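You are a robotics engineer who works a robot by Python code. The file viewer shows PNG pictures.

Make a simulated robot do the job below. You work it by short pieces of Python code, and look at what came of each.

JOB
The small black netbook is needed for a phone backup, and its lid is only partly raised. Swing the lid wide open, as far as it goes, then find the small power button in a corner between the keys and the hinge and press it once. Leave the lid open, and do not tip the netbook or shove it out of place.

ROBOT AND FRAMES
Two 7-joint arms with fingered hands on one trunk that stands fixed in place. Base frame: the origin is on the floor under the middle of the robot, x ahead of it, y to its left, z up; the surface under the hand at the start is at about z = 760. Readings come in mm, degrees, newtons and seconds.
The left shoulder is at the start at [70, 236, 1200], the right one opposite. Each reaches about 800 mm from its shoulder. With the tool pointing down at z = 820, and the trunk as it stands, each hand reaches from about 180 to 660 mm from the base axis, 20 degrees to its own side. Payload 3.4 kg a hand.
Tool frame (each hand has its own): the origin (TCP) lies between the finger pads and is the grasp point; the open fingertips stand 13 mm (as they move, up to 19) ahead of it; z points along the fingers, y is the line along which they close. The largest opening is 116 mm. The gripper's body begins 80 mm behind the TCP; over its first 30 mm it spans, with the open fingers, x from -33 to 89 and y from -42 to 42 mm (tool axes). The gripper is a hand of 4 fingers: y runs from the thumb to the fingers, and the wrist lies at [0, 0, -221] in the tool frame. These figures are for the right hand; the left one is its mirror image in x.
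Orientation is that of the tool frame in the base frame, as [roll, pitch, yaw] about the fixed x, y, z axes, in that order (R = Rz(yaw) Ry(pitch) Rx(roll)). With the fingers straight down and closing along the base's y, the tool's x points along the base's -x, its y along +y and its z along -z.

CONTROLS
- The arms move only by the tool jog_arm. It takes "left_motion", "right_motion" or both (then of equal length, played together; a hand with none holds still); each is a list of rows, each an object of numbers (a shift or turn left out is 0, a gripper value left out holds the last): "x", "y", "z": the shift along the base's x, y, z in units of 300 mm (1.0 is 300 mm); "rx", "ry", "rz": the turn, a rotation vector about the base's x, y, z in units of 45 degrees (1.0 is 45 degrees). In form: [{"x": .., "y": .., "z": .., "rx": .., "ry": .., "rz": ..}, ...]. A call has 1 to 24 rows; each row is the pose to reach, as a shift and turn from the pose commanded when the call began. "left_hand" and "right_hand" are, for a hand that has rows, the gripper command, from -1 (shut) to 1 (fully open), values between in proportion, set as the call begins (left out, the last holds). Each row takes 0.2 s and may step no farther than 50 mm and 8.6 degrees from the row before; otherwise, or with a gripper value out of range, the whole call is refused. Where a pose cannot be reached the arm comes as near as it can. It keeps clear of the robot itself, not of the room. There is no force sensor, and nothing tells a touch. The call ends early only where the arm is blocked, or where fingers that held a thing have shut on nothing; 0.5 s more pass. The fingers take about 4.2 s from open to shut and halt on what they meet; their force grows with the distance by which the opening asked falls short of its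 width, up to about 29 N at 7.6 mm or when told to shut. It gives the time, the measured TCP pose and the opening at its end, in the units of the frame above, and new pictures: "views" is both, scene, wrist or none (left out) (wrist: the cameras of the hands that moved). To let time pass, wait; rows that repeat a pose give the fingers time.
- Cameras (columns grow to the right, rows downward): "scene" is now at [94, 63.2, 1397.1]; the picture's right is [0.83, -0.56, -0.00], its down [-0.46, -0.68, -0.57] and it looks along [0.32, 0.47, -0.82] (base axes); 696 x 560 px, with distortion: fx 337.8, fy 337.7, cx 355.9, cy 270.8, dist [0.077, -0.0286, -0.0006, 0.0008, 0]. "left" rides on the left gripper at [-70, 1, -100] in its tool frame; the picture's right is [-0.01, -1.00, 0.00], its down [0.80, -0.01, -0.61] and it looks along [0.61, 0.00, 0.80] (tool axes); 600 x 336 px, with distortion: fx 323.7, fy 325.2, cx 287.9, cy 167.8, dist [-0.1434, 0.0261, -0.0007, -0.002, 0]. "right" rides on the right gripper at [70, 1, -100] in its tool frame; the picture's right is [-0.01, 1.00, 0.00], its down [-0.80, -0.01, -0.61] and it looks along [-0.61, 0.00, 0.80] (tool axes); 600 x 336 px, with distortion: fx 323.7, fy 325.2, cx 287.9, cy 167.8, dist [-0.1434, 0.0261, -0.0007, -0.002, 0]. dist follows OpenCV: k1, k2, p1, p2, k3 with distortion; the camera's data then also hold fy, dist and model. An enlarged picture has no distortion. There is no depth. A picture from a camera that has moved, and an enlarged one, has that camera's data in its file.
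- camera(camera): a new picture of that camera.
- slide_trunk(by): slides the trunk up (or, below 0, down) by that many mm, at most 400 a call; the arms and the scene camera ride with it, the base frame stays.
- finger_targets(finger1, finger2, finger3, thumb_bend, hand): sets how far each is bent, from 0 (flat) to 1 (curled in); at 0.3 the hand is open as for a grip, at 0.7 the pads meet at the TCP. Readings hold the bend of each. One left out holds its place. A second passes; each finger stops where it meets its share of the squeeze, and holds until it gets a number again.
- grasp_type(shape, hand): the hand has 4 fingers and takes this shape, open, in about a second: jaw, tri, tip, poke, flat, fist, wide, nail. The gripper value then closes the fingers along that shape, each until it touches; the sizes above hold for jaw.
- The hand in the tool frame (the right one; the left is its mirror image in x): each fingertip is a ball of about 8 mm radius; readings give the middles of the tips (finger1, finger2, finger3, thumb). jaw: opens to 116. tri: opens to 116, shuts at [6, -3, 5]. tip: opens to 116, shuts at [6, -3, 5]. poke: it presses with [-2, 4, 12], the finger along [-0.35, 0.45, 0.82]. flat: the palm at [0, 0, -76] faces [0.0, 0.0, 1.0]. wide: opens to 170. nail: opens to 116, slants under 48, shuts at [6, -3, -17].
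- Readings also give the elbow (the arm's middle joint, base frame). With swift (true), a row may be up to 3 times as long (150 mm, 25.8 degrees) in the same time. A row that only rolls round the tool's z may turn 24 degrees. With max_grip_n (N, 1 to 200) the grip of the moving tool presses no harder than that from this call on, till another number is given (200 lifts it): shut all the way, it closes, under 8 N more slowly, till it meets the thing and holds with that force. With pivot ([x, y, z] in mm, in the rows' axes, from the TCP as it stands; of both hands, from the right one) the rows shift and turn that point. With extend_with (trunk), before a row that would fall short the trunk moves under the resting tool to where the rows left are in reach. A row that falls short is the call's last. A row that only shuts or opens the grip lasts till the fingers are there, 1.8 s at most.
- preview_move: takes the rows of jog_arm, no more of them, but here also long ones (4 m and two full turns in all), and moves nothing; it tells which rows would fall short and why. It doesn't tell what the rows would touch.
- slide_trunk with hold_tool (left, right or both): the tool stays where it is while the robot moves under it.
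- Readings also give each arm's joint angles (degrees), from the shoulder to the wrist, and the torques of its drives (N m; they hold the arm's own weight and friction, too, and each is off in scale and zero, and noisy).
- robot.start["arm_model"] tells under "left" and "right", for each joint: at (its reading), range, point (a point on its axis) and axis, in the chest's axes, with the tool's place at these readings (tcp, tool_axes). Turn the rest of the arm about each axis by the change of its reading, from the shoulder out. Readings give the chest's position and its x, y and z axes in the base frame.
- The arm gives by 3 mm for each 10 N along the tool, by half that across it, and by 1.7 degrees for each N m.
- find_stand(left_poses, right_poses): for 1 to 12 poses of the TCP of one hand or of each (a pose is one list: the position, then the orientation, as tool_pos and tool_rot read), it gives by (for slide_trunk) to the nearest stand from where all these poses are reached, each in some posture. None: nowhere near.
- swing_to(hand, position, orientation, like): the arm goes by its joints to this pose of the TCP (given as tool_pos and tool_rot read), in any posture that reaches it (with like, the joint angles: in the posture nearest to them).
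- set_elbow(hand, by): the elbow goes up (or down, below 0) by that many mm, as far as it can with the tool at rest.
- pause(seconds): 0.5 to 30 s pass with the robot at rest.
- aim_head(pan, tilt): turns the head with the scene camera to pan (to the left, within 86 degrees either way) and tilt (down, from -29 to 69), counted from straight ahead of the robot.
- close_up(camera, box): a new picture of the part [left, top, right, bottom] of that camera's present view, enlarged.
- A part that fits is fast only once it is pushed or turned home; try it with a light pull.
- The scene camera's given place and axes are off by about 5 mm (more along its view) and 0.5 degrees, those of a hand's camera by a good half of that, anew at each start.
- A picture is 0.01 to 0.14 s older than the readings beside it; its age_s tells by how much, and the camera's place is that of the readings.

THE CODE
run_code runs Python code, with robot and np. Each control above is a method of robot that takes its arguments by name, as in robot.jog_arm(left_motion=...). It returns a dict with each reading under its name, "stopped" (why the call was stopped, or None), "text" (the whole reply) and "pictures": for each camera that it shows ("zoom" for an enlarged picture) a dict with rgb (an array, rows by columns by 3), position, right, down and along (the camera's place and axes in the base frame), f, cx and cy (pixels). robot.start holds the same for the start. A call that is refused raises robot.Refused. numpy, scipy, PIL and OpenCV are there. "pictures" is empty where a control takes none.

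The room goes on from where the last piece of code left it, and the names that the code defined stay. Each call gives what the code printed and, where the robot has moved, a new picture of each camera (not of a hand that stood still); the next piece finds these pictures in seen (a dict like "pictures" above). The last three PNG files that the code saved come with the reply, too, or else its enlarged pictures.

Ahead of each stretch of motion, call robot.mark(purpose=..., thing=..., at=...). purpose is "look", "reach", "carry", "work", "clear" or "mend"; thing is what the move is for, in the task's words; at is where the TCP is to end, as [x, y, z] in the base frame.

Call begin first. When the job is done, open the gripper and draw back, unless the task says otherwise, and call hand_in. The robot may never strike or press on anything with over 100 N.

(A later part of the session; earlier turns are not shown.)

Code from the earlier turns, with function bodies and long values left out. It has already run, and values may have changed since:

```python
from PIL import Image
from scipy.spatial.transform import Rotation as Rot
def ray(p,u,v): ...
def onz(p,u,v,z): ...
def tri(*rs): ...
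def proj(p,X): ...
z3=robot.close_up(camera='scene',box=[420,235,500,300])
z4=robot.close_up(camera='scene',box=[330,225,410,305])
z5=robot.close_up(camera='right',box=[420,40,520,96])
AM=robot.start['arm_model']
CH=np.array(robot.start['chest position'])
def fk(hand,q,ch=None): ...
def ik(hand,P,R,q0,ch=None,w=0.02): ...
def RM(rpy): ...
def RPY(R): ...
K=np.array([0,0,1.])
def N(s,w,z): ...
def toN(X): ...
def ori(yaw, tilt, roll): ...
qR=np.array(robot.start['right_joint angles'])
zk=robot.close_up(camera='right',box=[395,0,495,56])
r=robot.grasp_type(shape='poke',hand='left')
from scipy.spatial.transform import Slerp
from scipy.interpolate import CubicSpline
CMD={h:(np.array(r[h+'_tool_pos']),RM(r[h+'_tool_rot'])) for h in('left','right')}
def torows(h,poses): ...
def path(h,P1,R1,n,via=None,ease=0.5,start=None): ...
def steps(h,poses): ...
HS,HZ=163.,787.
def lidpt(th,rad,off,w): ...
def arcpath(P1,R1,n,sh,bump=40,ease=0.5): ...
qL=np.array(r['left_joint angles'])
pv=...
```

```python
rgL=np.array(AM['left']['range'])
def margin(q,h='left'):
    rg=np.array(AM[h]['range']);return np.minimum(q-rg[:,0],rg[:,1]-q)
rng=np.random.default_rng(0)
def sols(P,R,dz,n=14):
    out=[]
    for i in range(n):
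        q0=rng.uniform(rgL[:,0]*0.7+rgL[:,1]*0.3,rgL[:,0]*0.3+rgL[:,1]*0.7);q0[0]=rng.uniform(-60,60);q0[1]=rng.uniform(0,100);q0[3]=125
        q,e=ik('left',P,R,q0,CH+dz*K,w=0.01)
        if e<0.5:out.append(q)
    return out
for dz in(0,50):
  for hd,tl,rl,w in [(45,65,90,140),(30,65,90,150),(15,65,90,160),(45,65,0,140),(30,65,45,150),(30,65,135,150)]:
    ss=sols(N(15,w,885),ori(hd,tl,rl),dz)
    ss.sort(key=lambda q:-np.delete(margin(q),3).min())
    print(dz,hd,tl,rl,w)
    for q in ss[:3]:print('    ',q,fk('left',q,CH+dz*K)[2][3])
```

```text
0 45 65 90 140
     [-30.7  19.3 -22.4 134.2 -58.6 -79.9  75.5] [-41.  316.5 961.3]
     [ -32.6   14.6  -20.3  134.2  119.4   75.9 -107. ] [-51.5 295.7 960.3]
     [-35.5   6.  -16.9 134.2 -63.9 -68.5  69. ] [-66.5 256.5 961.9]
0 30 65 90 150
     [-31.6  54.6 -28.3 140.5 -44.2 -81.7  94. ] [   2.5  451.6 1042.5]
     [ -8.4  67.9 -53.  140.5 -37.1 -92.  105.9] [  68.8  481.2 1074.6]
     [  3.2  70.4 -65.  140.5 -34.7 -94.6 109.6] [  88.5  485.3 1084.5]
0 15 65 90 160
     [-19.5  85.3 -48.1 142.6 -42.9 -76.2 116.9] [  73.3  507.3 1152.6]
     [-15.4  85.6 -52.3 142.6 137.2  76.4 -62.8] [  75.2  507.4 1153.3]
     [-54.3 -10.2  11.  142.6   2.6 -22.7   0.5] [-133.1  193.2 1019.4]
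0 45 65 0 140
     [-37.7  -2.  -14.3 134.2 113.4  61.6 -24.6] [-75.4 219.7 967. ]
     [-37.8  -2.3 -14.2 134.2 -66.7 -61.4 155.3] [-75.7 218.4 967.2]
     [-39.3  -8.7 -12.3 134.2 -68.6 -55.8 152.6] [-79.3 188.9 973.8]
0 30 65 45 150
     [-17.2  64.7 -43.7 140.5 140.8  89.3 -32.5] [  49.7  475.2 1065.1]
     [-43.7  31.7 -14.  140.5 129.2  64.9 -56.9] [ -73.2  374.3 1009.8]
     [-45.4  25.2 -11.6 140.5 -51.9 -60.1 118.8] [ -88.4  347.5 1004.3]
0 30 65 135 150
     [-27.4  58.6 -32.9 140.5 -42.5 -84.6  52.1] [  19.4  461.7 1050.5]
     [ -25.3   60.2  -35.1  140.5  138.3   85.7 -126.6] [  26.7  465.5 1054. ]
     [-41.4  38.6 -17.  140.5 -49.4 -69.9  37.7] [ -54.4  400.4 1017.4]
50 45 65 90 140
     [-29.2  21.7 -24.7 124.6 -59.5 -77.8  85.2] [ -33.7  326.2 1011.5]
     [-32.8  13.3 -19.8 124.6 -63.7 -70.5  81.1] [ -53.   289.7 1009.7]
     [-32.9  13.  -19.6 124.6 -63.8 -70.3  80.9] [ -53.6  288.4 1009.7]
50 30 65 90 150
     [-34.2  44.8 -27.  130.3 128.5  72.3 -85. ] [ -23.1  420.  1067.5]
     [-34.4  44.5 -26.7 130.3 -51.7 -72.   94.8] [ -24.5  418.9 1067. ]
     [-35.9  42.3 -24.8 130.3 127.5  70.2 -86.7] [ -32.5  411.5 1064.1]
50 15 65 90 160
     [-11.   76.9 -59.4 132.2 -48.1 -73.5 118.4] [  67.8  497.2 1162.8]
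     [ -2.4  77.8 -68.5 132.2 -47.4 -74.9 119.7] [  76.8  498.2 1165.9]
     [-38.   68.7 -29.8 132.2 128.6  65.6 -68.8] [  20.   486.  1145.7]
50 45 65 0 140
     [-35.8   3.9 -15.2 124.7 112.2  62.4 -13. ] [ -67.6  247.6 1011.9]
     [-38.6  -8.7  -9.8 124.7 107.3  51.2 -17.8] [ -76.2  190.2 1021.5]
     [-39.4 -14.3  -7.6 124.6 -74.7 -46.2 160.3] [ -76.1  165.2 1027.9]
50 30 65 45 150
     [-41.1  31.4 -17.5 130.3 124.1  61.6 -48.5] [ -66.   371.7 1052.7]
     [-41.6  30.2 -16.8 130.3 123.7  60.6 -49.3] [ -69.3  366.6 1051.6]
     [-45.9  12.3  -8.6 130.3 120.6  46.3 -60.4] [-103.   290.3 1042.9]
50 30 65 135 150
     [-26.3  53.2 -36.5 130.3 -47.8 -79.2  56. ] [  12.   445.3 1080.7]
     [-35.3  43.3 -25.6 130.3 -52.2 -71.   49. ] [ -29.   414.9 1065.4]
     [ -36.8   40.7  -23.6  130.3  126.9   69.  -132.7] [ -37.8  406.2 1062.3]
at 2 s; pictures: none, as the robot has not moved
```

```python
RL=ori(42,65,90)
PLpre=N(-8,145,895)
qT,e=ik('left',PLpre,RL,np.array([-31,22,-22,134,-58,-80,76.]));print(qT,e)
jp=[]
for t in np.linspace(0,1,21)[1:]:
    q=qL+(qT-qL)*t;p,R,pts,_=fk('left',q);jp.append((p,R))
    print(round(t,2),p,toN(p),np.round(R[:,2],2).tolist(),'wrist',pts[5],'elb',pts[3])
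print(steps('left',jp))
print(robot.preview_move(left_motion=torows('left',jp))['text'])
q=qT
for th in range(45,166,15):
    q,e=ik('left',lidpt(th,160,12,145),ori(42,65-(th-45)*.2,90),q);print(th,q,round(e,1),fk('left',q)[2][3])
```

```text
[-34.9  22.7 -25.2 138.9 -60.5 -80.6  76.5] 0.000956132907359674
0.05 [ 271.5  291.  1093.8] [ -65.1  194.7 1093.8] [0.05, -0.14, -0.99] wrist [ 261.5  322.  1312.8] elb [   7.8  489.4 1288.1]
0.1 [ 292.8  252.4 1082.1] [ -77.8  152.4 1082.1] [0.08, -0.29, -0.95] wrist [ 275.1  316.6 1293.3] elb [  30.1  497.4 1277.1]
0.15 [ 310.1  213.1 1075.3] [ -93.7  112.5 1075.3] [0.11, -0.44, -0.89] wrist [ 286.6  310.7 1272.6] elb [  50.6  503.4 1262.8]
0.2 [ 324.6  175.  1073.6] [-110.7   75.5 1073.6] [0.13, -0.58, -0.8] wrist [ 295.9  304.1 1251.1] elb [  68.9  507.6 1245.5]
0.25 [ 337.4  140.1 1076.9] [-126.5   41.9 1076.9] [0.16, -0.71, -0.69] wrist [ 302.8  297.1 1229.1] elb [  84.4  509.8 1225.7]
0.3 [ 349.8  110.1 1084.3] [-139.2   12.  1084.3] [0.19, -0.81, -0.55] wrist [ 307.4  289.6 1206.9] elb [  96.8  510.  1203.8]
0.35 [ 362.9   86.4 1094.8] [-147.   -13.9 1094.8] [0.24, -0.88, -0.41] wrist [ 309.7  281.6 1184.7] elb [ 105.9  508.3 1180.4]
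0.4 [ 377.3   70.  1106.5] [-148.6  -35.7 1106.5] [0.31, -0.92, -0.25] wrist [ 309.8  273.2 1162.8] elb [ 111.4  504.6 1155.8]
0.45 [ 393.3   61.7 1117.6] [-143.3  -52.9 1117.6] [0.39, -0.92, -0.11] wrist [ 307.8  264.5 1141.4] elb [ 113.2  499.  1130.9]
0.5 [ 410.6   61.7 1126. ] [-131.2  -65.2 1126. ] [0.48, -0.88, 0.02] wrist [ 303.7  255.6 1120.9] elb [ 111.3  491.5 1106. ]
0.55 [ 428.4   69.8 1129.8] [-112.9  -72.3 1129.8] [0.59, -0.8, 0.13] wrist [ 297.9  246.3 1101.3] elb [ 105.7  482.2 1082. ]
0.6 [ 445.4   85.2 1127.4] [ -90.   -73.6 1127.4] [0.7, -0.68, 0.2] wrist [ 290.4  236.9 1082.9] elb [  96.7  471.1 1059.1]
0.65 [ 459.9  107.  1117.8] [ -64.2  -68.7 1117.8] [0.81, -0.54, 0.23] wrist [ 281.5  227.4 1065.8] elb [  84.4  458.3 1038.2]
0.7 [ 470.   133.8 1100.3] [ -38.1  -57.1 1100.3] [0.9, -0.38, 0.23] wrist [ 271.4  217.8 1050.2] elb [  69.2  444.  1019.5]
0.75 [ 473.6  163.8 1075.4] [ -14.2  -38.6 1075.4] [0.96, -0.2, 0.18] wrist [ 260.3  208.3 1036.1] elb [  51.5  428.1 1003.6]
0.8 [ 468.9  195.1 1044. ] [   4.8  -13.3 1044. ] [1.0, -0.02, 0.09] wrist [ 248.4  198.8 1023.5] elb [ 31.9 410.8 990.7]
0.85 [ 454.4  225.9 1007.8] [  16.6   18.6 1007.8] [0.99, 0.17, -0.02] wrist [ 236.   189.4 1012.5] elb [ 10.7 392.3 981.2]
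0.9 [429.2 254.3 969.1] [ 19.2  56.5 969.1] [0.93, 0.33, -0.15] wrist [ 223.3  180.2 1003.1] elb [-11.4 372.7 975.3]
0.95 [393.2 278.5 930.5] [ 11.2  99.1 930.5] [0.82, 0.48, -0.29] wrist [210.5 171.3 995.1] elb [-33.9 352.1 973. ]
1.0 [347.  296.9 895. ] [ -8. 145. 895.] [0.67, 0.61, -0.42] wrist [197.8 162.7 988.5] elb [-56.2 330.7 974.4]
(np.float64(61.147835812026784), np.float64(16.34160892495212))
left hand would fall short: row 14 (row 14: the arm would meet the other arm; short by 19.0 mm and 194.0 degrees; another posture of the arm reaches the last pose; with extend_with the robot looks for a place from which the rows are in reach)
left fingertips at the last pose, as now bent (base frame): [[351.0, 276.0, 916.0], [323.0, 302.0, 915.0], [316.0, 295.0, 893.0], [350.0, 298.0, 895.0]]
45 [-30.6  24.9 -17.4 135.7 -50.6 -77.2  74.4] 0.0 [-34.8 343.8 969.4]
60 [-25.5  26.4 -10.6 138.8 -37.9 -80.5  65.8] 0.0 [-11.4 353.3 964.6]
75 [-18.8  28.   -3.8 137.4 -25.3 -83.1  58.9] 0.0 [ 18.9 363.3 961.3]
90 [-11.6  29.8   1.4 132.1 -14.8 -84.   53.7] 0.0 [ 50.3 373.  962. ]
105 [ -4.8  31.5   4.2 123.9  -7.  -82.9  49.8] 0.0 [ 78.8 381.1 966.2]
120 [  1.4  32.7   5.  113.9  -1.7 -80.   46.7] 0.0 [103.9 386.3 971.9]
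135 [  7.1  33.2   4.3 102.8   1.9 -75.8  43.9] 0.0 [126.2 387.9 977.4]
150 [ 12.3  32.8   2.8  91.3   4.1 -70.8  41.4] 0.0 [146.4 386.  982.2]
165 [ 16.9  31.8   1.1  79.6   5.5 -65.5  39.2] 0.0 [164.7 381.  986.1]
at 2 s; pictures: scene
```

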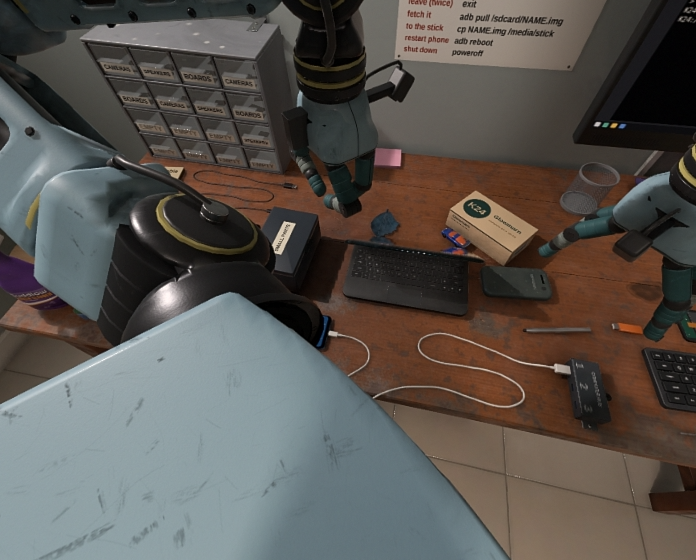

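```python
def spl(h,keys,n,ts=None,ease=0.4):
    P0,R0_=CMD[h];kk=[(P0,R0_)]+keys
    ts=np.linspace(0,1,len(kk)) if ts is None else ts
    cp=CubicSpline(ts,[k[0] for k in kk]);cr=CubicSpline(ts,[Rot.from_matrix(k[1]@R0_.T).as_rotvec() for k in kk])
    out=[]
    for i in range(1,n+1):
        t=i/n;t=(1-ease)*t+ease*(3*t*t-2*t**3)
        out.append((cp(t),Rot.from_rotvec(cr(t)).as_matrix()@R0_))
    return out
import time
RL=ori(42,65,90);PLpre=N(0,142,893)
for vp in [(385,330,1000),(385,365,1010),(410,345,1010)]:
  for vh,vt,vr in [(-10,55,30),(-25,55,20),(-25,45,15),(-40,50,0)]:
    ps=spl('left',[(np.array(vp,float),ori(vh,vt,vr)),(PLpre,RL)],22,ease=0.3)
    dmin=min(np.linalg.norm(P-221*R[:,2]-np.array([70,236,1200])) for P,R in ps[2:])
    t0=time.time();pv=robot.preview_move(left_motion=torows('left',ps))
    print(vp,vh,vt,vr,np.array(steps('left',ps)),round(dmin),pv['text'].split('\n')[0][:170],round(time.time()-t0,1))
```

```text
(385, 330, 1000) -10 55 30 [17.6  7.5] 186 left hand would fall short: row 1, 2, 3, 4, 5, 6, 7, 8, 9, 10, 11, 12, 13, 14, 15, 16, 17, 18, 19, 20, 21, 22 (row 1: joint 4 at its end (1 is at the shoulder); short by  0.3
(385, 330, 1000) -25 55 20 [17.6  8.2] 204 left hand would fall short: row 1, 2, 3, 4, 5, 6, 7, 8, 9, 10, 11, 12, 13, 14, 15, 16, 17, 18, 19, 20, 21, 22 (row 1: joint 4 at its end (1 is at the shoulder); short by  0.3
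(385, 330, 1000) -25 45 15 [17.6  7.2] 201 left hand would fall short: row 2, 3, 4, 5, 6, 7, 8, 9, 10, 11, 12, 13, 14, 15, 16, 17, 18, 19, 20, 21, 22 (row 2: joint 4 at its end (1 is at the shoulder); short by 8.0 0.7
(385, 330, 1000) -40 50 0 [17.6  8.9] 202 left hand would fall short: row 16, 17, 18, 19, 20, 21, 22 (row 16: joint 4 at its end (1 is at the shoulder); short by 10.0 mm and 7.0 degrees; another posture of the ar 0.6
(385, 365, 1010) -10 55 30 [17.8  7.5] 204 left hand would fall short: row 1, 2, 3, 4, 5, 6, 7, 8, 9, 10, 11, 12, 13, 14, 15, 16, 17, 18, 19, 20, 21, 22 (row 1: joint 4 at its end (1 is at the shoulder); short by  0.4
(385, 365, 1010) -25 55 20 [17.8  8.2] 204 left hand would fall short: row 2, 3, 4, 5, 6, 7, 8, 9, 10, 11, 12, 13, 14, 15, 16, 17, 18, 19, 20, 21, 22 (row 2: joint 4 at its end (1 is at the shoulder); short by 16. 1.1
(385, 365, 1010) -25 45 15 [17.8  7.2] 202 left hand would fall short: row 15, 16, 17, 18, 19, 20, 21, 22 (row 15: joint 4 at its end (1 is at the shoulder); short by 12.0 mm and 5.0 degrees; another posture of th 0.5
(385, 365, 1010) -40 50 0 [17.8  8.9] 203 left hand would fall short: row 17, 18, 19, 20, 21, 22 (row 17: joint 4 at its end (1 is at the shoulder); short by 15.0 mm and 9.0 degrees; another posture of the arm re 0.5
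(410, 345, 1010) -10 55 30 [20.1  7.5] 209 left hand would fall short: row 1, 2, 3, 4, 5, 6, 7, 8, 9, 10, 11, 12, 13, 14, 15, 16, 17, 18, 19, 20, 21, 22 (row 1: joint 4 at its end (1 is at the shoulder); short by  0.4
(410, 345, 1010) -25 55 20 [20.1  8.2] 210 left hand would fall short: row 2, 3, 4, 5, 6, 7, 16, 17, 18, 19, 20, 21, 22 (row 2: joint 4 at its end (1 is at the shoulder); short by 12.0 mm and 6.0 degrees; another  0.7
(410, 345, 1010) -25 45 15 [20.1  7.2] 209 left hand would fall short: row 15, 16, 17, 18, 19, 20, 21, 22 (row 15: joint 4 at its end (1 is at the shoulder); short by 5.0 mm and 2.0 degrees; another posture of the 0.3
(410, 345, 1010) -40 50 0 [20.1  8.9] 209 left hand would fall short: row 17, 18, 19, 20, 21, 22 (row 17: joint 4 at its end (1 is at the shoulder); short by 12.0 mm and 7.0 degrees; another posture of the arm re 0.3
at 2 s; pictures: scene
```

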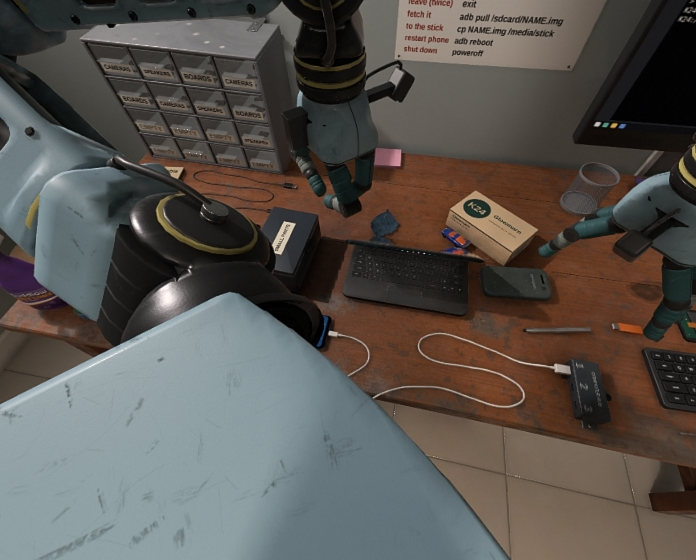

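```python
SH=np.array([72,237,1199.])
def wspl(keys,n,ts=None,ease=0.3,dz=0):
    P0,R0_=CMD['left'];kk=[(P0-221*R0_[:,2],R0_)]+keys
    ts=np.linspace(0,1,len(kk)) if ts is None else ts
    rr=[np.linalg.norm(k[0]-SH) for k in kk]
    cd=CubicSpline(ts,[(k[0]-SH)/a for k,a in zip(kk,rr)]);cl=CubicSpline(ts,rr)
    cr=CubicSpline(ts,[Rot.from_matrix(k[1]@R0_.T).as_rotvec() for k in kk]);out=[]
    for i in range(1,n+1):
        t=i/n;t=(1-ease)*t+ease*(3*t*t-2*t**3)
        R=Rot.from_rotvec(cr(t)).as_matrix()@R0_;d=cd(t)
        out.append((SH+d/np.linalg.norm(d)*cl(t)+221*R[:,2],R))
    return out
LP=np.array([lidpt(45,a,0,w) for a in np.linspace(0,175,12) for w in np.linspace(0,260,14)])
HP=[((0,0,5),8),((19,55,-40),14),((-19,55,-40),14),((19,-55,-40),14),((-19,-55,-40),14),((-70,0,-105),32),((0,0,-120),45)]
def clear(ps,dz=0):
    return min(np.linalg.norm(LP-(P+dz*K+R@np.array(c,float)),axis=1).min()-rad for P,R in ps for c,rad in HP)
C={}
for wv in [(265,400,1110),(280,330,1080),(230,370,1050)]:
  for vh,vt,vr in [(-15,62,30),(-25,55,20),(-30,65,15),(-40,55,0)]:
    ps=wspl([(np.array(wv,float),ori(vh,vt,vr)),(PLpre-221*RL[:,2],RL)],24)
    C[wv,vh]=ps
    pv=robot.preview_move(left_motion=torows('left',ps))
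    ln=sum(np.linalg.norm(a[0]-b[0]) for a,b in zip([CMD['left']]+ps,ps))
    print(wv,vh,vt,vr,np.array(steps('left',ps)),'clr',round(clear(ps)),'len',round(ln),pv['text'].split('\n')[0][:190])
```

```text
(265, 400, 1110) -15 62 30 [34.3  8. ] clr -9 len 454 left hand would fall short: row 16, 17, 18, 19, 20, 21, 22, 23, 24 (row 16: joint 3, 5 at its end (1 is at the shoulder); short by 19.0 mm and 4.0 degrees; another posture of the arm reaches
(265, 400, 1110) -25 55 20 [30.4  7.5] clr 2 len 426 left hand would fall short: row 16, 17, 18, 19, 20, 21, 22, 23, 24 (row 16: joint 3, 5 at its end (1 is at the shoulder); short by 4.0 mm and 1.0 degrees; another posture of the arm reaches 
(265, 400, 1110) -30 65 15 [33.9  8.6] clr 3 len 456 left hand would fall short: row 21, 22, 23, 24 (row 21: joint 1, 2, 7 at its end (1 is at the shoulder); short by 14.0 mm and 8.0 degrees; another posture of the arm reaches the last pose; w
(265, 400, 1110) -40 55 0 [28.4  8.5] clr -9 len 427 left hand would fall short: row 17, 18, 19, 20, 21, 22, 23, 24 (row 17: joint 3, 5 at its end (1 is at the shoulder); short by 8.0 mm and 3.0 degrees; another posture of the arm reaches the 
(280, 330, 1080) -15 62 30 [37.7  8. ] clr -2 len 460 left hand would fall short: row 12, 13, 14, 15, 16, 17, 18, 19, 20, 21, 22, 23, 24 (row 12: joint 5 at its end (1 is at the shoulder); short by 9.0 mm and 3.0 degrees; another posture of the
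(280, 330, 1080) -25 55 20 [34.8  7.5] clr 4 len 449 left hand would fall short: row 14, 15, 16, 17, 18, 19, 20, 21, 22, 23, 24 (row 14: joint 3, 5 at its end (1 is at the shoulder); short by 12.0 mm and 3.0 degrees; another posture of the arm
(280, 330, 1080) -30 65 15 [38.8  8.6] clr 7 len 492 left hand would fall short: row 13, 14, 15, 16, 17, 18, 19, 20, 21, 22, 23, 24 (row 13: joint 3, 5 at its end (1 is at the shoulder); short by 8.0 mm and 2.0 degrees; another posture of the 
(280, 330, 1080) -40 55 0 [34.3  8.5] clr -2 len 479 left hand would fall short: row 14, 15, 16, 17, 18, 19, 20, 21, 22, 23, 24 (row 14: joint 5 at its end (1 is at the shoulder); short by 3.0 mm and 1.0 degrees; another posture of the arm rea
(230, 370, 1050) -15 62 30 [37.1  8. ] clr -4 len 395 left hand would fall short: row 13, 14, 15, 16, 17, 18, 19, 20, 21, 22, 23, 24 (row 13: joint 3, 5 at its end (1 is at the shoulder); short by 4.0 mm and 1.0 degrees; another posture of the 
(230, 370, 1050) -25 55 20 [33.5  7.5] clr -5 len 390 left hand would fall short: row 14, 15, 16, 17, 18, 19, 20, 21, 22, 23, 24 (row 14: joint 3, 5 at its end (1 is at the shoulder); short by 4.0 mm and 1.0 degrees; another posture of the arm 
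(230, 370, 1050) -30 65 15 [36.8  8.6] clr -8 len 419 left hand would fall short: row 19, 20, 21, 22, 23, 24 (row 19: joint 1, 7 at its end (1 is at the shoulder); short by 7.0 mm and 4.0 degrees; another posture of the arm reaches the last pos
(230, 370, 1050) -40 55 0 [31.6  8.5] clr 2 len 425 left hand would fall short: row 19, 20, 21, 22, 23, 24 (row 19: joint 1, 7 at its end (1 is at the shoulder); short by 5.0 mm and 4.0 degrees; another posture of the arm reaches the last pos
at 2 s; pictures: scene
```

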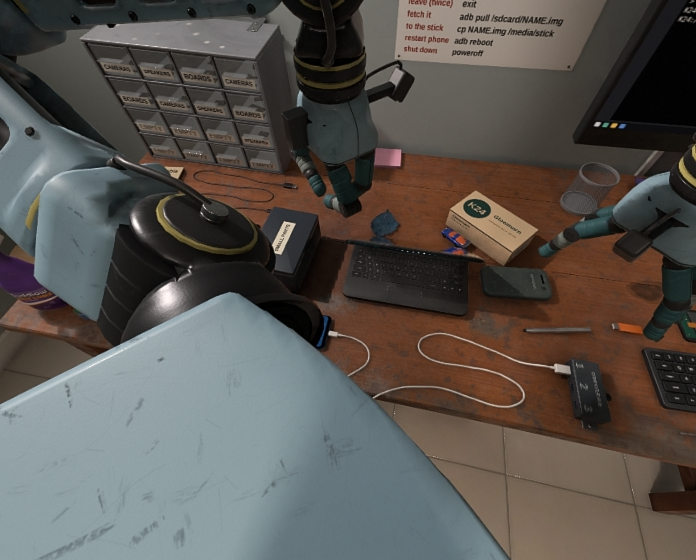

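```python
TIP=np.array([-1.6,1.1,5.0])
for hd,tl,w in [(45,45,135),(45,50,135),(45,55,135),(50,55,135),(55,55,145),(55,60,145),(35,50,135),(50,50,150)]:
    RL=ori(hd,tl,90);Pp=N(12,w,905)-RL@TIP
    ps=arcpath(Pp,RL,14,SH,bump=12)
    p2=[(lidpt(45,163,14,w)-RL@TIP,RL)]
    for th in range(55,156,15):
        R=ori(hd,tl-(th-45)*0.15,90);p2.append((lidpt(th,163,12,w)-R@TIP,R))
    pv=robot.preview_move(left_motion=torows('left',ps+p2));print(hd,tl,w,pv['text'].split('\n')[0][:200],np.array(steps('left',ps)),round(clear(ps)),round(np.linalg.norm(Pp-221*RL[:,2]-SH)))
    q=qL.copy()
    for i,(P,R) in enumerate(ps+p2):
        q,e=ik('left',P,R,q)
        if i in(11,13,14,16,21):print('   ',i,toN(P),q,round(e,1),fk('left',q)[2][3])
```

```text
45 45 135 left hand would fall short: row 13, 14 (row 13: joint 4, 5 at its end (1 is at the shoulder); short by 6.0 mm and 2.0 degrees; another posture of the arm reaches the last pose; with extend_with the ro [27.3  5.6] 6 231
    11 [ 20.2 136.8 916.4] [  25.5   66.7  -54.4  143.3 -161.8  108.   -68.7] 0.0 [ 140.5  478.5 1090.2]
    13 [  7.7 136.6 907.8] [  51.1   67.7  -87.5  144.  -164.   107.5  -60.1] 1.7 [ 172.1  478.5 1119. ]
    14 [ 33.5 136.6 895.1] [  52.9   70.5  -89.2  140.3 -164.   100.7  -61.4] 0.0 [ 164.3  484.8 1129. ]
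    16 [ 91.9 136.6 939.1] [  60.7   79.   -81.   136.6 -148.2   91.7  -73.5] 0.0 [ 141.8  499.5 1164.6]
    21 [286.2 136.6 894.1] [  64.3   68.   -76.7   84.7 -127.2   66.1 -109.6] 0.0 [ 188.3  479.5 1150.2]
45 50 135 every row is in reach [28.7  5.9] 1 234
    11 [ 22.1 135.7 913.8] [  42.3   67.7  -75.4  142.6 -164.   108.4  -61.3] 0.0 [ 162.2  479.  1109.1]
    13 [  7.5 136.6 907.4] [  72.5   63.4 -113.1  143.6 -164.   109.1  -49.4] 0.0 [ 205.8  469.1 1145.4]
    14 [ 33.3 136.6 894.7] [  77.6   65.2 -118.5  139.6 -164.   102.4  -49.9] 0.0 [ 201.3  474.1 1157.1]
    16 [ 91.6 136.6 938.7] [  86.9   76.7 -111.9  137.7 -152.6   91.9  -65.6] 0.0 [ 157.7  496.5 1184.5]
    21 [285.9 136.6 893.8] [  86.8   68.8 -107.9   88.7 -128.2   58.8  -97.8] 0.0 [ 193.3  481.6 1184.1]
45 55 135 every row is in reach [30.2  6.2] -2 241
    11 [ 24.6 134.6 911.3] [  63.6   65.6 -100.6  141.3 -164.   109.1  -52. ] 0.0 [ 191.8  473.7 1133.4]
    13 [  7.3 136.6 907. ] [  81.7   56.6 -126.2  142.2 -164.   112.3  -40.9] 0.0 [ 235.6  451.9 1158.6]
    14 [ 33.1 136.6 894.3] [  87.1   57.7 -132.2  138.4 -164.   105.5  -40.6] 0.0 [ 232.9  456.1 1172.4]
    16 [ 91.4 136.6 938.3] [  98.9   72.3 -128.5  138.1 -157.    93.7  -58.3] 0.0 [ 176.   490.1 1198.6]
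    21 [285.6 136.6 893.4] [  97.8   67.3 -124.5   91.9 -133.9   55.7  -87.2] 0.0 [ 198.3  479.6 1201.2]
50 55 135 every row is in reach [29.7  6. ] 1 252
    11 [ 24.2 133.2 913. ] [  53.4   62.7  -88.4  139.1 -164.   114.3  -53.4] 0.0 [ 191.5  466.3 1110.5]
    13 [  7.2 136.2 907. ] [  81.9   53.2 -124.3  139.8 -157.5  115.   -36.2] 0.0 [ 248.6  441.1 1158. ]
    14 [ 33.  136.2 894.3] [  82.9   56.  -126.1  136.  -159.9  109.1  -39. ] 0.0 [ 238.6  450.2 1162.1]
    16 [ 91.3 136.2 938.3] [  93.6   69.3 -122.   135.8 -153.6   98.3  -55.2] 0.0 [ 189.8  483.7 1192.3]
    21 [285.5 136.3 893.4] [  92.8   65.9 -118.    90.3 -134.    60.6  -84.5] 0.0 [ 205.   475.8 1193.1]
55 55 145 every row is in reach [29.1  5.7] 0 257
    11 [ 23.8 141.4 913.7] [ -62.2  147.    27.3  138.1 -127.2   90.   -12.7] 0.0 [ 290.9  374.3 1287.7]
    13 [  7.1 145.8 907. ] [ -66.   147.    27.8  141.1 -132.    95.8  -11.7] 12.9 [ 296.3  374.2 1273. ]
    14 [ 32.9 145.8 894.3] [ -66.   147.    24.1  136.9 -134.9   91.7  -13.1] 10.2 [ 295.8  375.6 1271.9]
    16 [ 91.2 145.8 938.3] [ -51.   138.9   18.2  134.8 -132.9   82.4  -27.9] 0.0 [ 251.7  409.5 1312.1]
    21 [285.4 145.9 893.4] [ -60.3  133.5   17.    89.6 -117.8   46.   -65.6] 0.0 [ 252.3  428.9 1272.6]
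55 60 145 every row is in reach [30.5  6.1] -3 267
    11 [ 26.7 140.2 911.6] [ -66.   147.    28.7  137.  -129.8   95.   -11.8] 4.2 [ 296.4  373.8 1273.3]
    13 [  6.9 145.8 906.5] [ -66.   147.    26.9  141.7 -133.7   98.   -11.1] 25.7 [ 296.2  374.5 1272.8]
    14 [ 32.8 145.8 893.9] [ -66.   147.    23.2  137.5 -136.7   94.   -12.4] 22.9 [ 295.7  375.9 1271.7]
    16 [ 91.  145.8 937.9] [ -55.9  141.    20.   134.3 -135.8   88.4  -24. ] 0.0 [ 266.1  400.7 1300.3]
    21 [285.1 145.9 893.1] [ -61.6  134.4   16.8   91.8 -126.4   49.2  -57. ] 0.0 [ 256.3  426.1 1269.6]
35 50 135 left hand would fall short: row 10, 11, 12, 13, 14, 15, 16 (row 10: joint 4 at its end (1 is at the shoulder); short by 14.0 mm and 6.0 degrees; another posture of the arm reaches the last pose; with  [29.5  6.5] -4 216
    11 [ 23.7 138.7 911.2] [  63.4   73.1  -99.6  144.  -164.    97.9  -60.7] 8.6 [ 163.1  489.8 1147.9]
    13 [  7.8 137.4 907.4] [  94.6   58.6 -138.9  144.  -164.   100.   -44.7] 14.0 [ 229.6  460.  1191.2]
    14 [ 33.7 137.4 894.7] [ 103.5   61.8 -147.   142.8 -164.    91.8  -46.2] 5.4 [ 214.5  470.  1209.9]
    16 [ 92.  137.4 938.7] [ 116.7   81.5 -144.   140.8 -156.4   80.4  -71.4] 0.0 [ 131.   504.5 1204.8]
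    21 [286.2 137.3 893.8] [ 110.1   67.3 -138.7   90.4 -121.6   44.8 -102.2] 0.0 [ 192.8  481.4 1222.1]
50 50 150 every row is in reach [28.2  5.6] 5 235
    11 [ 21.4 148.4 913.8] [  36.7   67.1  -69.7  142.6 -164.   111.8  -59.8] 0.0 [ 156.4  477.8 1100.6]
    13 [  7.4 151.2 907.4] [  65.    64.6 -105.6  143.6 -164.   112.8  -48.7] 0.0 [ 195.6  471.6 1132.8]
    14 [ 33.2 151.2 894.7] [  69.2   66.8 -109.8  139.6 -164.   106.2  -49.6] 0.0 [ 190.4  477.1 1143.8]
    16 [ 91.5 151.3 938.7] [  77.8   77.6 -102.5  137.7 -152.2   96.   -63.9] 0.0 [ 152.8  497.5 1175.7]
    21 [285.8 151.3 893.8] [  79.1   70.1  -98.3   89.  -130.6   63.4  -95.5] 0.0 [ 186.8  483.9 1173.3]
at 2 s; pictures: scene
```

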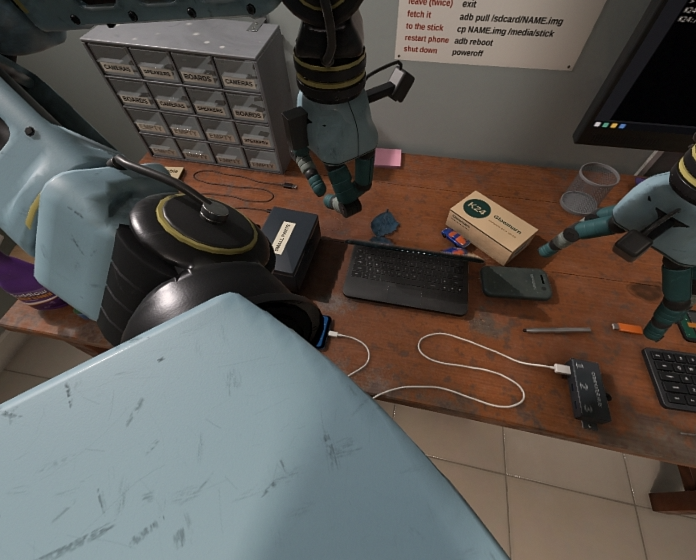

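```python
dz=50;D=dz*K
RR=ori(72,41,0);PR=N(18,42,793)-RR@np.array([19,0,5])
PRpre=PR-RR[:,2]*35+20*K
for hd,tl,w in [(45,50,140),(45,55,140),(50,52,140),(40,52,140),(50,56,140)]:
    RL=ori(hd,tl,90);Pp=N(3,w,912)-RL@TIP-D
    ps=arcpath(Pp,RL,14,SH,bump=0)
    p2=[(lidpt(45,163,14,w)-RL@TIP-D,RL)]
    for th in range(55,156,15):
        R=ori(hd,tl-(th-45)*0.15,90);p2.append((lidpt(th,163,12,w)-R@TIP-D,R))
    pr=path('right',PRpre-D,RR,14)+[(PR-D,RR)]*len(p2)
    pv=robot.preview_move(left_motion=torows('left',ps+p2),right_motion=torows('right',pr));print(hd,tl,w,pv['text'].split('\n')[0][:200],np.array(steps('left',ps)),round(clear(ps,dz)),round(np.linalg.norm(Pp-221*RL[:,2]-SH)))
    q=qL.copy()
    for i,(P,R) in enumerate(ps+p2):
        q,e=ik('left',P,R,q)
        if i in(9,11,13,14,16,21):print('   ',i,toN(P+D),q,round(e,1),fk('left',q)[2][3])
```

```text
45 50 140 every row is in reach [30.8  5.9] 14 258
    9 [ 35.6 144.1 950.8] [  23.3   68.   -51.5  139.4 -158.5  104.3  -64.1] 0.0 [ 134.9  481.6 1093.7]
    11 [ 17.  140.6 926. ] [  60.7   66.1 -102.2  138.8 -164.   103.2  -50.1] 0.0 [ 185.9  475.1 1127.9]
    13 [ -1.5 141.6 914.4] [  79.1   55.3 -129.1  138.4 -164.   105.8  -37.4] 0.0 [ 237.1  448.7 1149.2]
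    14 [ 33.3 141.6 894.7] [  84.6   55.9 -135.5  132.5 -164.    96.9  -37.2] 0.0 [ 236.9  451.8 1163.5]
    16 [ 91.6 141.6 938.7] [  96.9   70.2 -133.2  132.8 -156.9   85.9  -54.7] 0.0 [ 183.8  486.6 1194. ]
    21 [285.9 141.6 893.8] [  94.2   62.5 -128.4   83.9 -127.3   47.9  -88.3] 0.0 [ 216.9  468.7 1193. ]
45 55 140 every row is in reach [32.3  6.2] 10 267
    9 [ 42.1 141.7 946.9] [  25.3   66.7  -56.2  138.  -164.   105.2  -63. ] 0.0 [ 139.8  478.1 1089. ]
    11 [ 20.  139.4 923.7] [  73.8   60.7 -118.9  137.1 -164.   105.   -41.8] 0.0 [ 215.7  462.5 1143.2]
    13 [ -1.7 141.6 914. ] [  81.3   48.7 -135.1  136.5 -164.   110.   -30.8] 0.0 [ 260.4  428.4 1150.3]
    14 [ 33.1 141.6 894.3] [  86.3   48.8 -141.4  130.7 -164.   101.1  -29.9] 0.0 [ 261.5  430.6 1165.3]
    16 [ 91.4 141.6 938.3] [ 101.7   63.8 -142.5  132.6 -160.1   88.8  -46.4] 0.0 [ 208.1  474.1 1205.3]
    21 [285.6 141.6 893.4] [  99.5   60.  -138.6   86.8 -135.4   46.6  -75.9] 0.0 [ 224.6  463.7 1204. ]
50 52 140 every row is in reach [30.9  5.8] 14 271
    9 [ 37.2 141.  952.4] [  26.8   64.5  -54.4  137.3 -159.4  109.1  -61.8] 0.0 [ 147.4  473.2 1083.4]
    11 [ 17.7 138.8 926.6] [  55.3   62.4  -96.1  136.2 -164.   108.9  -48.6] 0.0 [ 192.9  465.7 1111. ]
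    13 [ -1.7 141.2 914.2] [  70.2   54.  -119.6  135.5 -164.   111.9  -37.5] 0.0 [ 235.2  443.1 1125.4]
    14 [ 33.1 141.2 894.6] [  74.9   55.5 -124.9  129.8 -164.   103.2  -37.8] 0.0 [ 233.7  448.6 1138.8]
    16 [ 91.4 141.2 938.6] [  85.1   68.3 -121.   130.9 -157.2   92.8  -52.7] 0.0 [ 191.9  481.5 1174.8]
    21 [285.6 141.3 893.7] [  85.    63.  -116.1   83.7 -133.    54.8  -84.2] 0.0 [ 215.4  468.4 1174.7]
40 52 140 left hand would fall short: row 15 (row 15: joint 3, 5 at its end (1 is at the shoulder); short by 21.0 mm and 0.0 degrees; another posture of the arm reaches the last pose; with extend_with the robot [31.9  6.3] 11 253
    9 [ 39.4 145.6 946.3] [  20.    70.5  -51.   140.4 -162.2   99.9  -65.7] 0.0 [ 125.1  486.8 1100.6]
    11 [ 18.9 141.6 923.7] [  82.6   63.6 -127.8  139.9 -164.    98.2  -43.2] 0.0 [ 208.3  471.3 1164.2]
    13 [ -1.4 142.  914.2] [  90.7   48.7 -144.5  139.6 -164.   102.7  -30.2] 0.0 [ 263.2  430.8 1178.8]
    14 [ 33.4 142.  894.6] [  92.7   49.8 -147.   133.2 -164.    94.9  -31.8] 4.3 [ 259.1  435.3 1185. ]
    16 [ 91.7 142.  938.6] [ 107.2   68.7 -147.   134.5 -161.7   82.   -52.8] 0.0 [ 185.6  485.6 1210.7]
    21 [285.9 142.  893.7] [ 103.    60.7 -142.4   86.3 -130.    40.9  -84.2] 0.0 [ 220.2  466.4 1211.4]
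50 56 140 every row is in reach [32.  6.] 11 279
    9 [ 42.5 139.1 949.7] [  27.3   63.1  -56.8  135.9 -163.9  110.   -61.7] 0.0 [ 150.3  469.4 1078.1]
    11 [ 20.2 137.8 924.9] [  64.    59.2 -107.4  134.6 -164.   110.3  -43.1] 0.0 [ 212.9  457.5 1120.6]
    13 [ -1.9 141.2 913.9] [  72.7   49.5 -124.9  133.8 -164.   115.   -32.9] 0.0 [ 251.6  429.2 1126.2]
    14 [ 33.  141.2 894.2] [  77.3   50.7 -130.3  128.2 -164.   106.3  -32.8] 0.0 [ 251.1  434.4 1140.1]
    16 [ 91.2 141.2 938.3] [  89.1   64.4 -128.2  130.4 -159.6   95.3  -47.6] 0.0 [ 207.9  473.4 1180. ]
    21 [285.4 141.3 893.4] [  89.1   61.6 -123.8   85.7 -138.2   54.4  -76.2] 0.0 [ 220.5  465.7 1181.5]
at 2 s; pictures: scene
```

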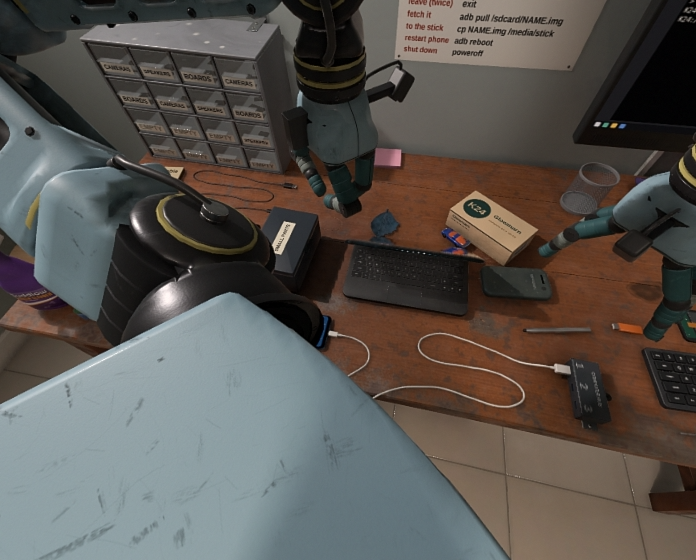

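```python
RR=ori(74,41,0);PR=N(18,40,793)-RR@np.array([19,0,5]);PRpre=PR-RR[:,2]*30+15*K
RL=ori(49,52,90);WL=148;PLpre=N(3,WL,915)-RL@TIP
robot.mark(purpose='reach',thing='netbook lid and base',at=[float(v) for v in PLpre])
r=robot.slide_trunk(by=50);print(r['left_tool_pos'],r['right_tool_pos'],r['chest position'])
for h in CMD:CMD[h]=(CMD[h][0]+50*K,CMD[h][1])
SH=SH+50*K
LOG=[]
def go(left=None,right=None,**kw):
    a={}
    if left:a['left_motion']=torows('left',left)
    if right:a['right_motion']=torows('right',right)
    r=robot.jog_arm(**a,**kw);LOG.append(r)
    if left:CMD['left']=left[-1]
    if right:CMD['right']=right[-1]
    print('stopped',r['stopped'],'t',r['time_s'],'chest',r['chest position'])
    for h in('left','right'):
        P=np.array(r[h+'_tool_pos']);R=RM(r[h+'_tool_rot'])
        print(h,P,'N',toN(P),'err',P-CMD[h][0],np.degrees(Rot.from_matrix(R@CMD[h][1].T).as_rotvec()))
        print('   q',r[h+'_joint angles'],'tq',r[h+'_joint torques']);print('   tips',r[h+'_fingertips'])
    return r
psL=arcpath(PLpre,RL,18,SH,bump=5,ease=0.3);psR=path('right',PRpre,RR,18,ease=0.3)
print(steps('left',psL),steps('right',psR),clear(psL[:10]),clear(psL))
pv=robot.preview_move(left_motion=torows('left',psL),right_motion=torows('right',psR));print(pv['text'])
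if 'every row is in reach' in pv['text'] and 'fall short' not in pv['text']:
    r=go(psL[:10],psR[:10],right_hand=-1)
```

```text
[247.5, 328.6, 1157.7] [458.3, 83.6, 1111.2] [2.4, 0.9, 1249.6]
(np.float64(23.153851634631845), np.float64(4.169629350943045)) (np.float64(19.444033777894813), np.float64(5.311519713881792)) 73.94119593499846 13.974889263126201
every row is in reach
left fingertips at the last pose, as now bent (base frame): [[356.0, 285.0, 941.0], [326.0, 310.0, 941.0], [316.0, 298.0, 921.0], [350.0, 307.0, 914.0]]
right fingertips at the last pose, as now bent (base frame): [[370.0, 240.0, 830.0], [378.0, 267.0, 855.0], [505.0, 231.0, 855.0], [497.0, 203.0, 830.0]]
stopped None t 6.2 chest [2.4, 2.1, 1249.1]
left [376.9 345.3 995.6] N [ 47.5 157.6 995.6] err [-0.9  0.4 -0.6] [ 0.  -0.1 -0.2]
   q [23.9, 72.3, -35.5, 139.8, -136.5, 107.5, -60.1] tq [5.82, 6.22, 5.02, 1.81, -0.45, 0.11, 0.01]
   tips [[-19.3, 13.2, -19.7], [18.9, 13.0, -20.9], [19.5, -12.8, -21.4], [-1.1, -0.3, 5.9]]
right [448.3 167.7 962.9] N [-29.1 -17.8 962.9] err [ 2.1 -1.2  0.2] [ 0.1  0.2 -0. ]
   q [97.3, -4.0, -112.4, 83.8, -94.1, 47.2, 141.9] tq [12.06, 1.21, 5.11, -1.72, -0.14, -0.3, -0.01]
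   tips [[18.8, 25.0, 4.8], [-19.4, 25.7, 5.0], [-19.4, -24.8, 5.2], [19.2, -19.2, 5.9]]
at 6 s; pictures: scene, right, left
```

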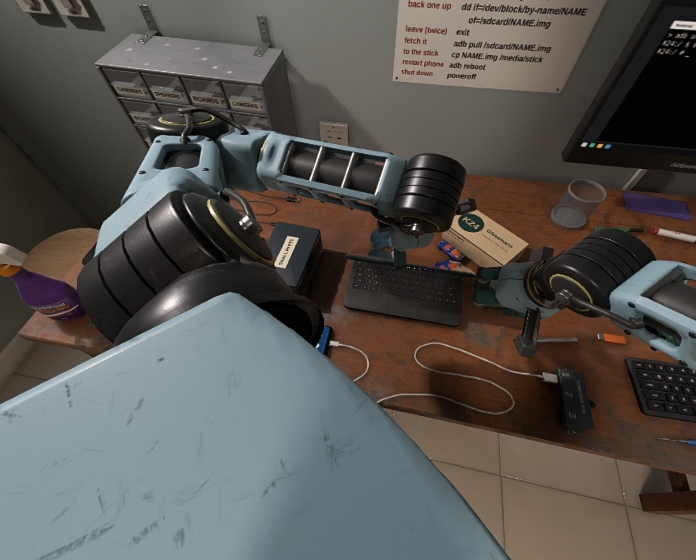

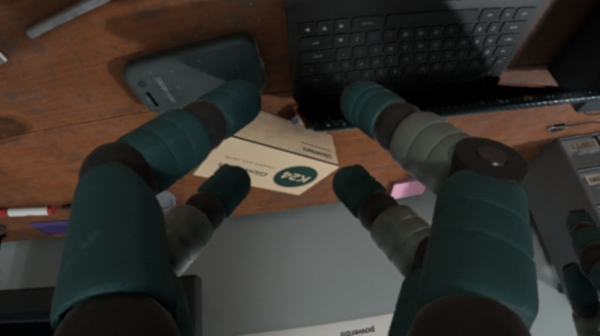

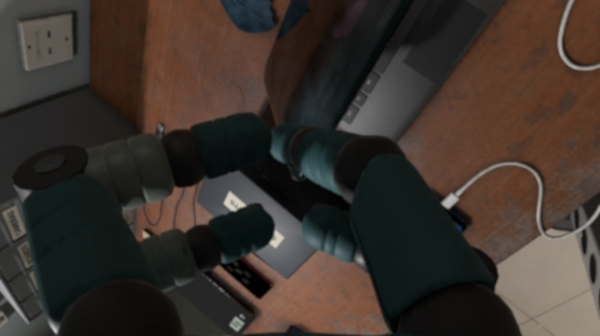

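```python
def zoom(cam,box,name=None,gamma=None):
    p=robot.close_up(camera=cam,box=box)['pictures']['zoom']
    if name:
        im=p['rgb']
        if gamma:im=(255*(im/255.)**gamma).astype(np.uint8)
        Image.fromarray(im).resize((im.shape[1]*2,im.shape[0]*2),Image.BICUBIC).save(name+'.png')
    return p
M1=dict(seen)
A1=zoom('right',[275,0,415,78],'a1',0.55)
A2=zoom('right',[410,0,560,84],'a2',0.55)
A3=zoom('right',[280,0,600,179],'a3',0.55)
print(A1['rgb'].shape,A2['rgb'].shape,A3['rgb'].shape)
```

```text
(332, 600, 3) (332, 600, 3) (332, 600, 3)
at 7 s; pictures: a1.png, a2.png, a3.png
```

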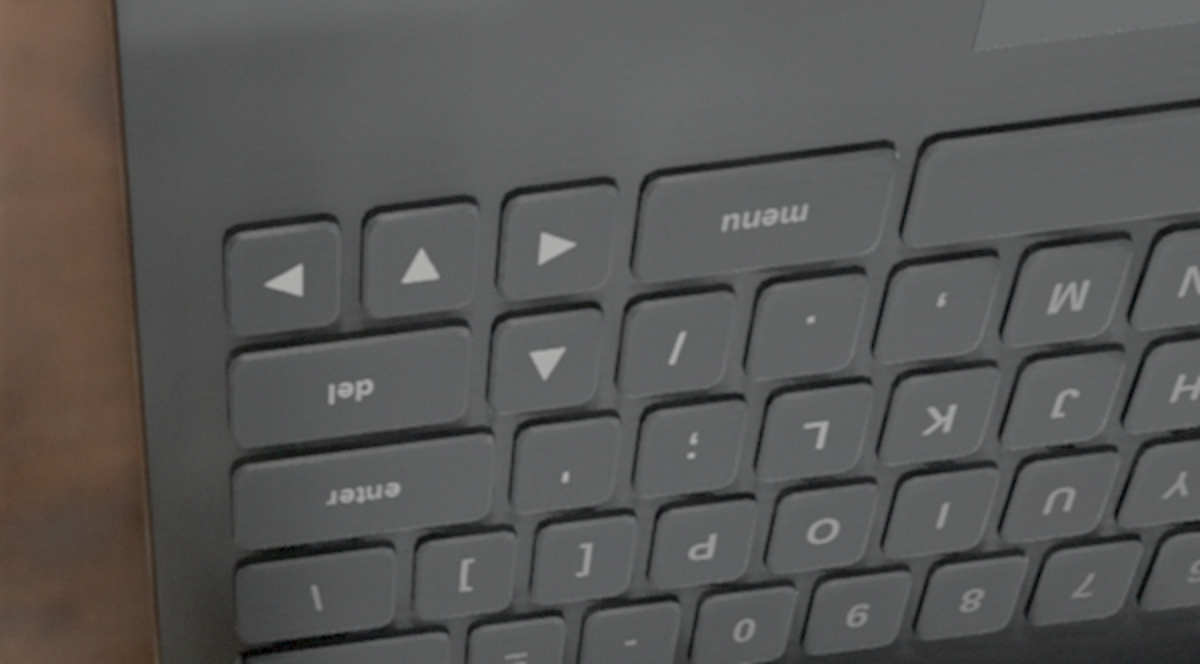

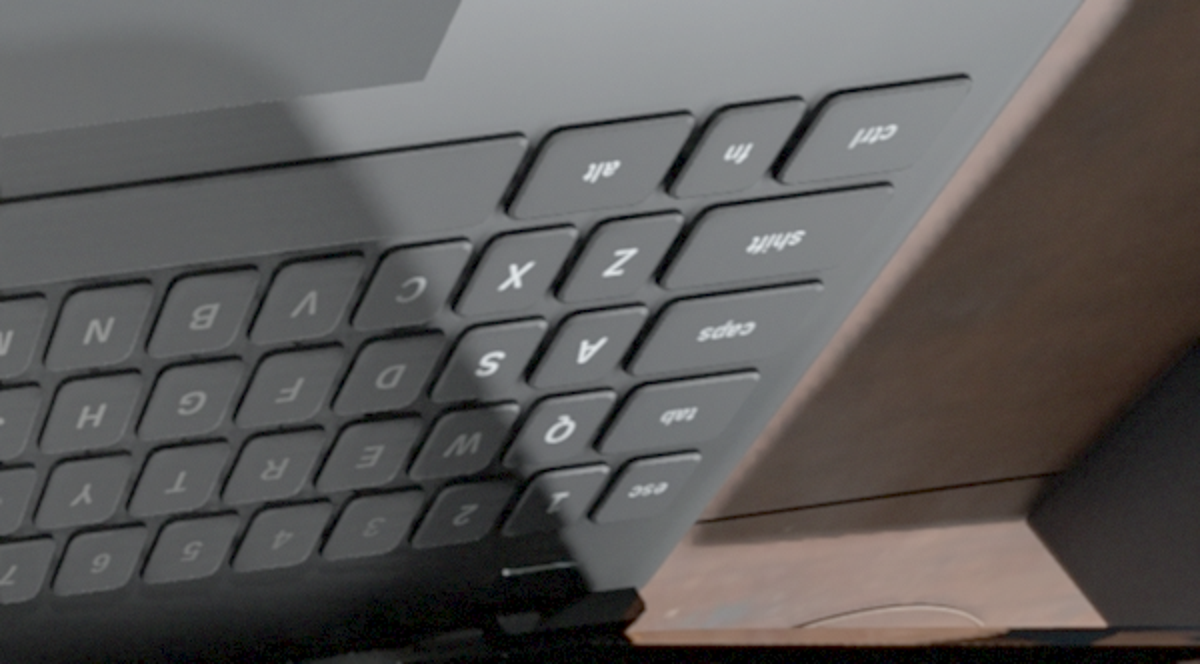

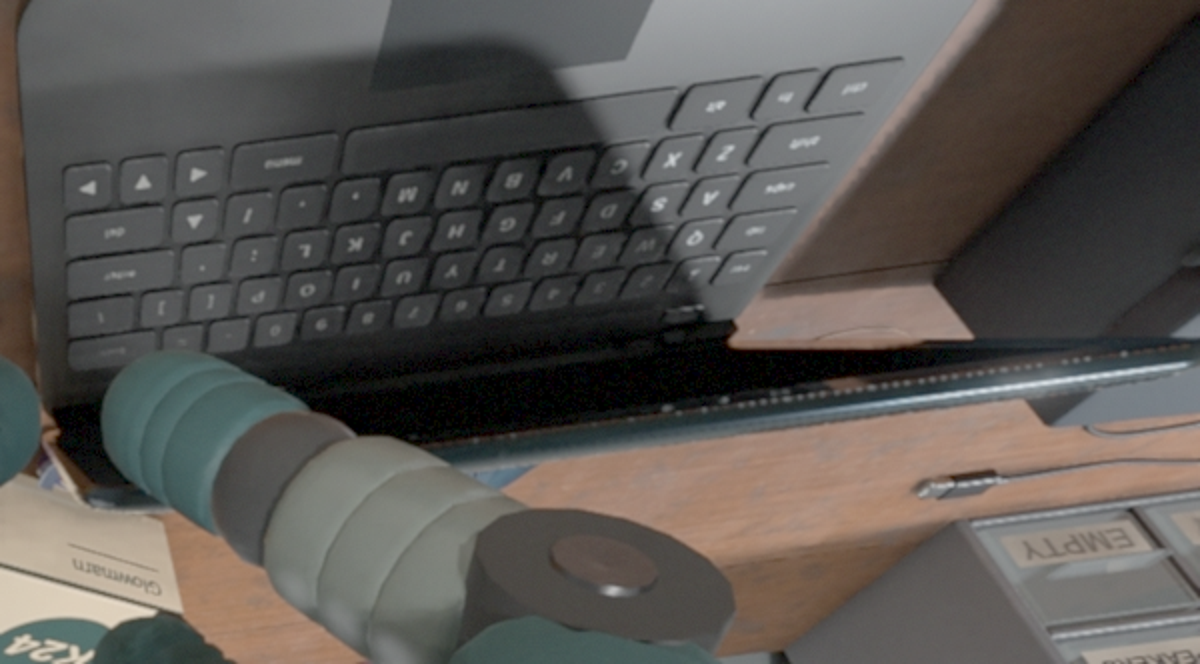

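```python
A4=zoom('left',[240,0,520,157],'a4',0.6)
A5=zoom('scene',[335,235,485,345],'a5',0.6)
print(A4['rgb'].shape,A5['rgb'].shape)
```

```text
(332, 600, 3) (562, 696, 3)
at 7 s; pictures: a4.png, a5.png
```

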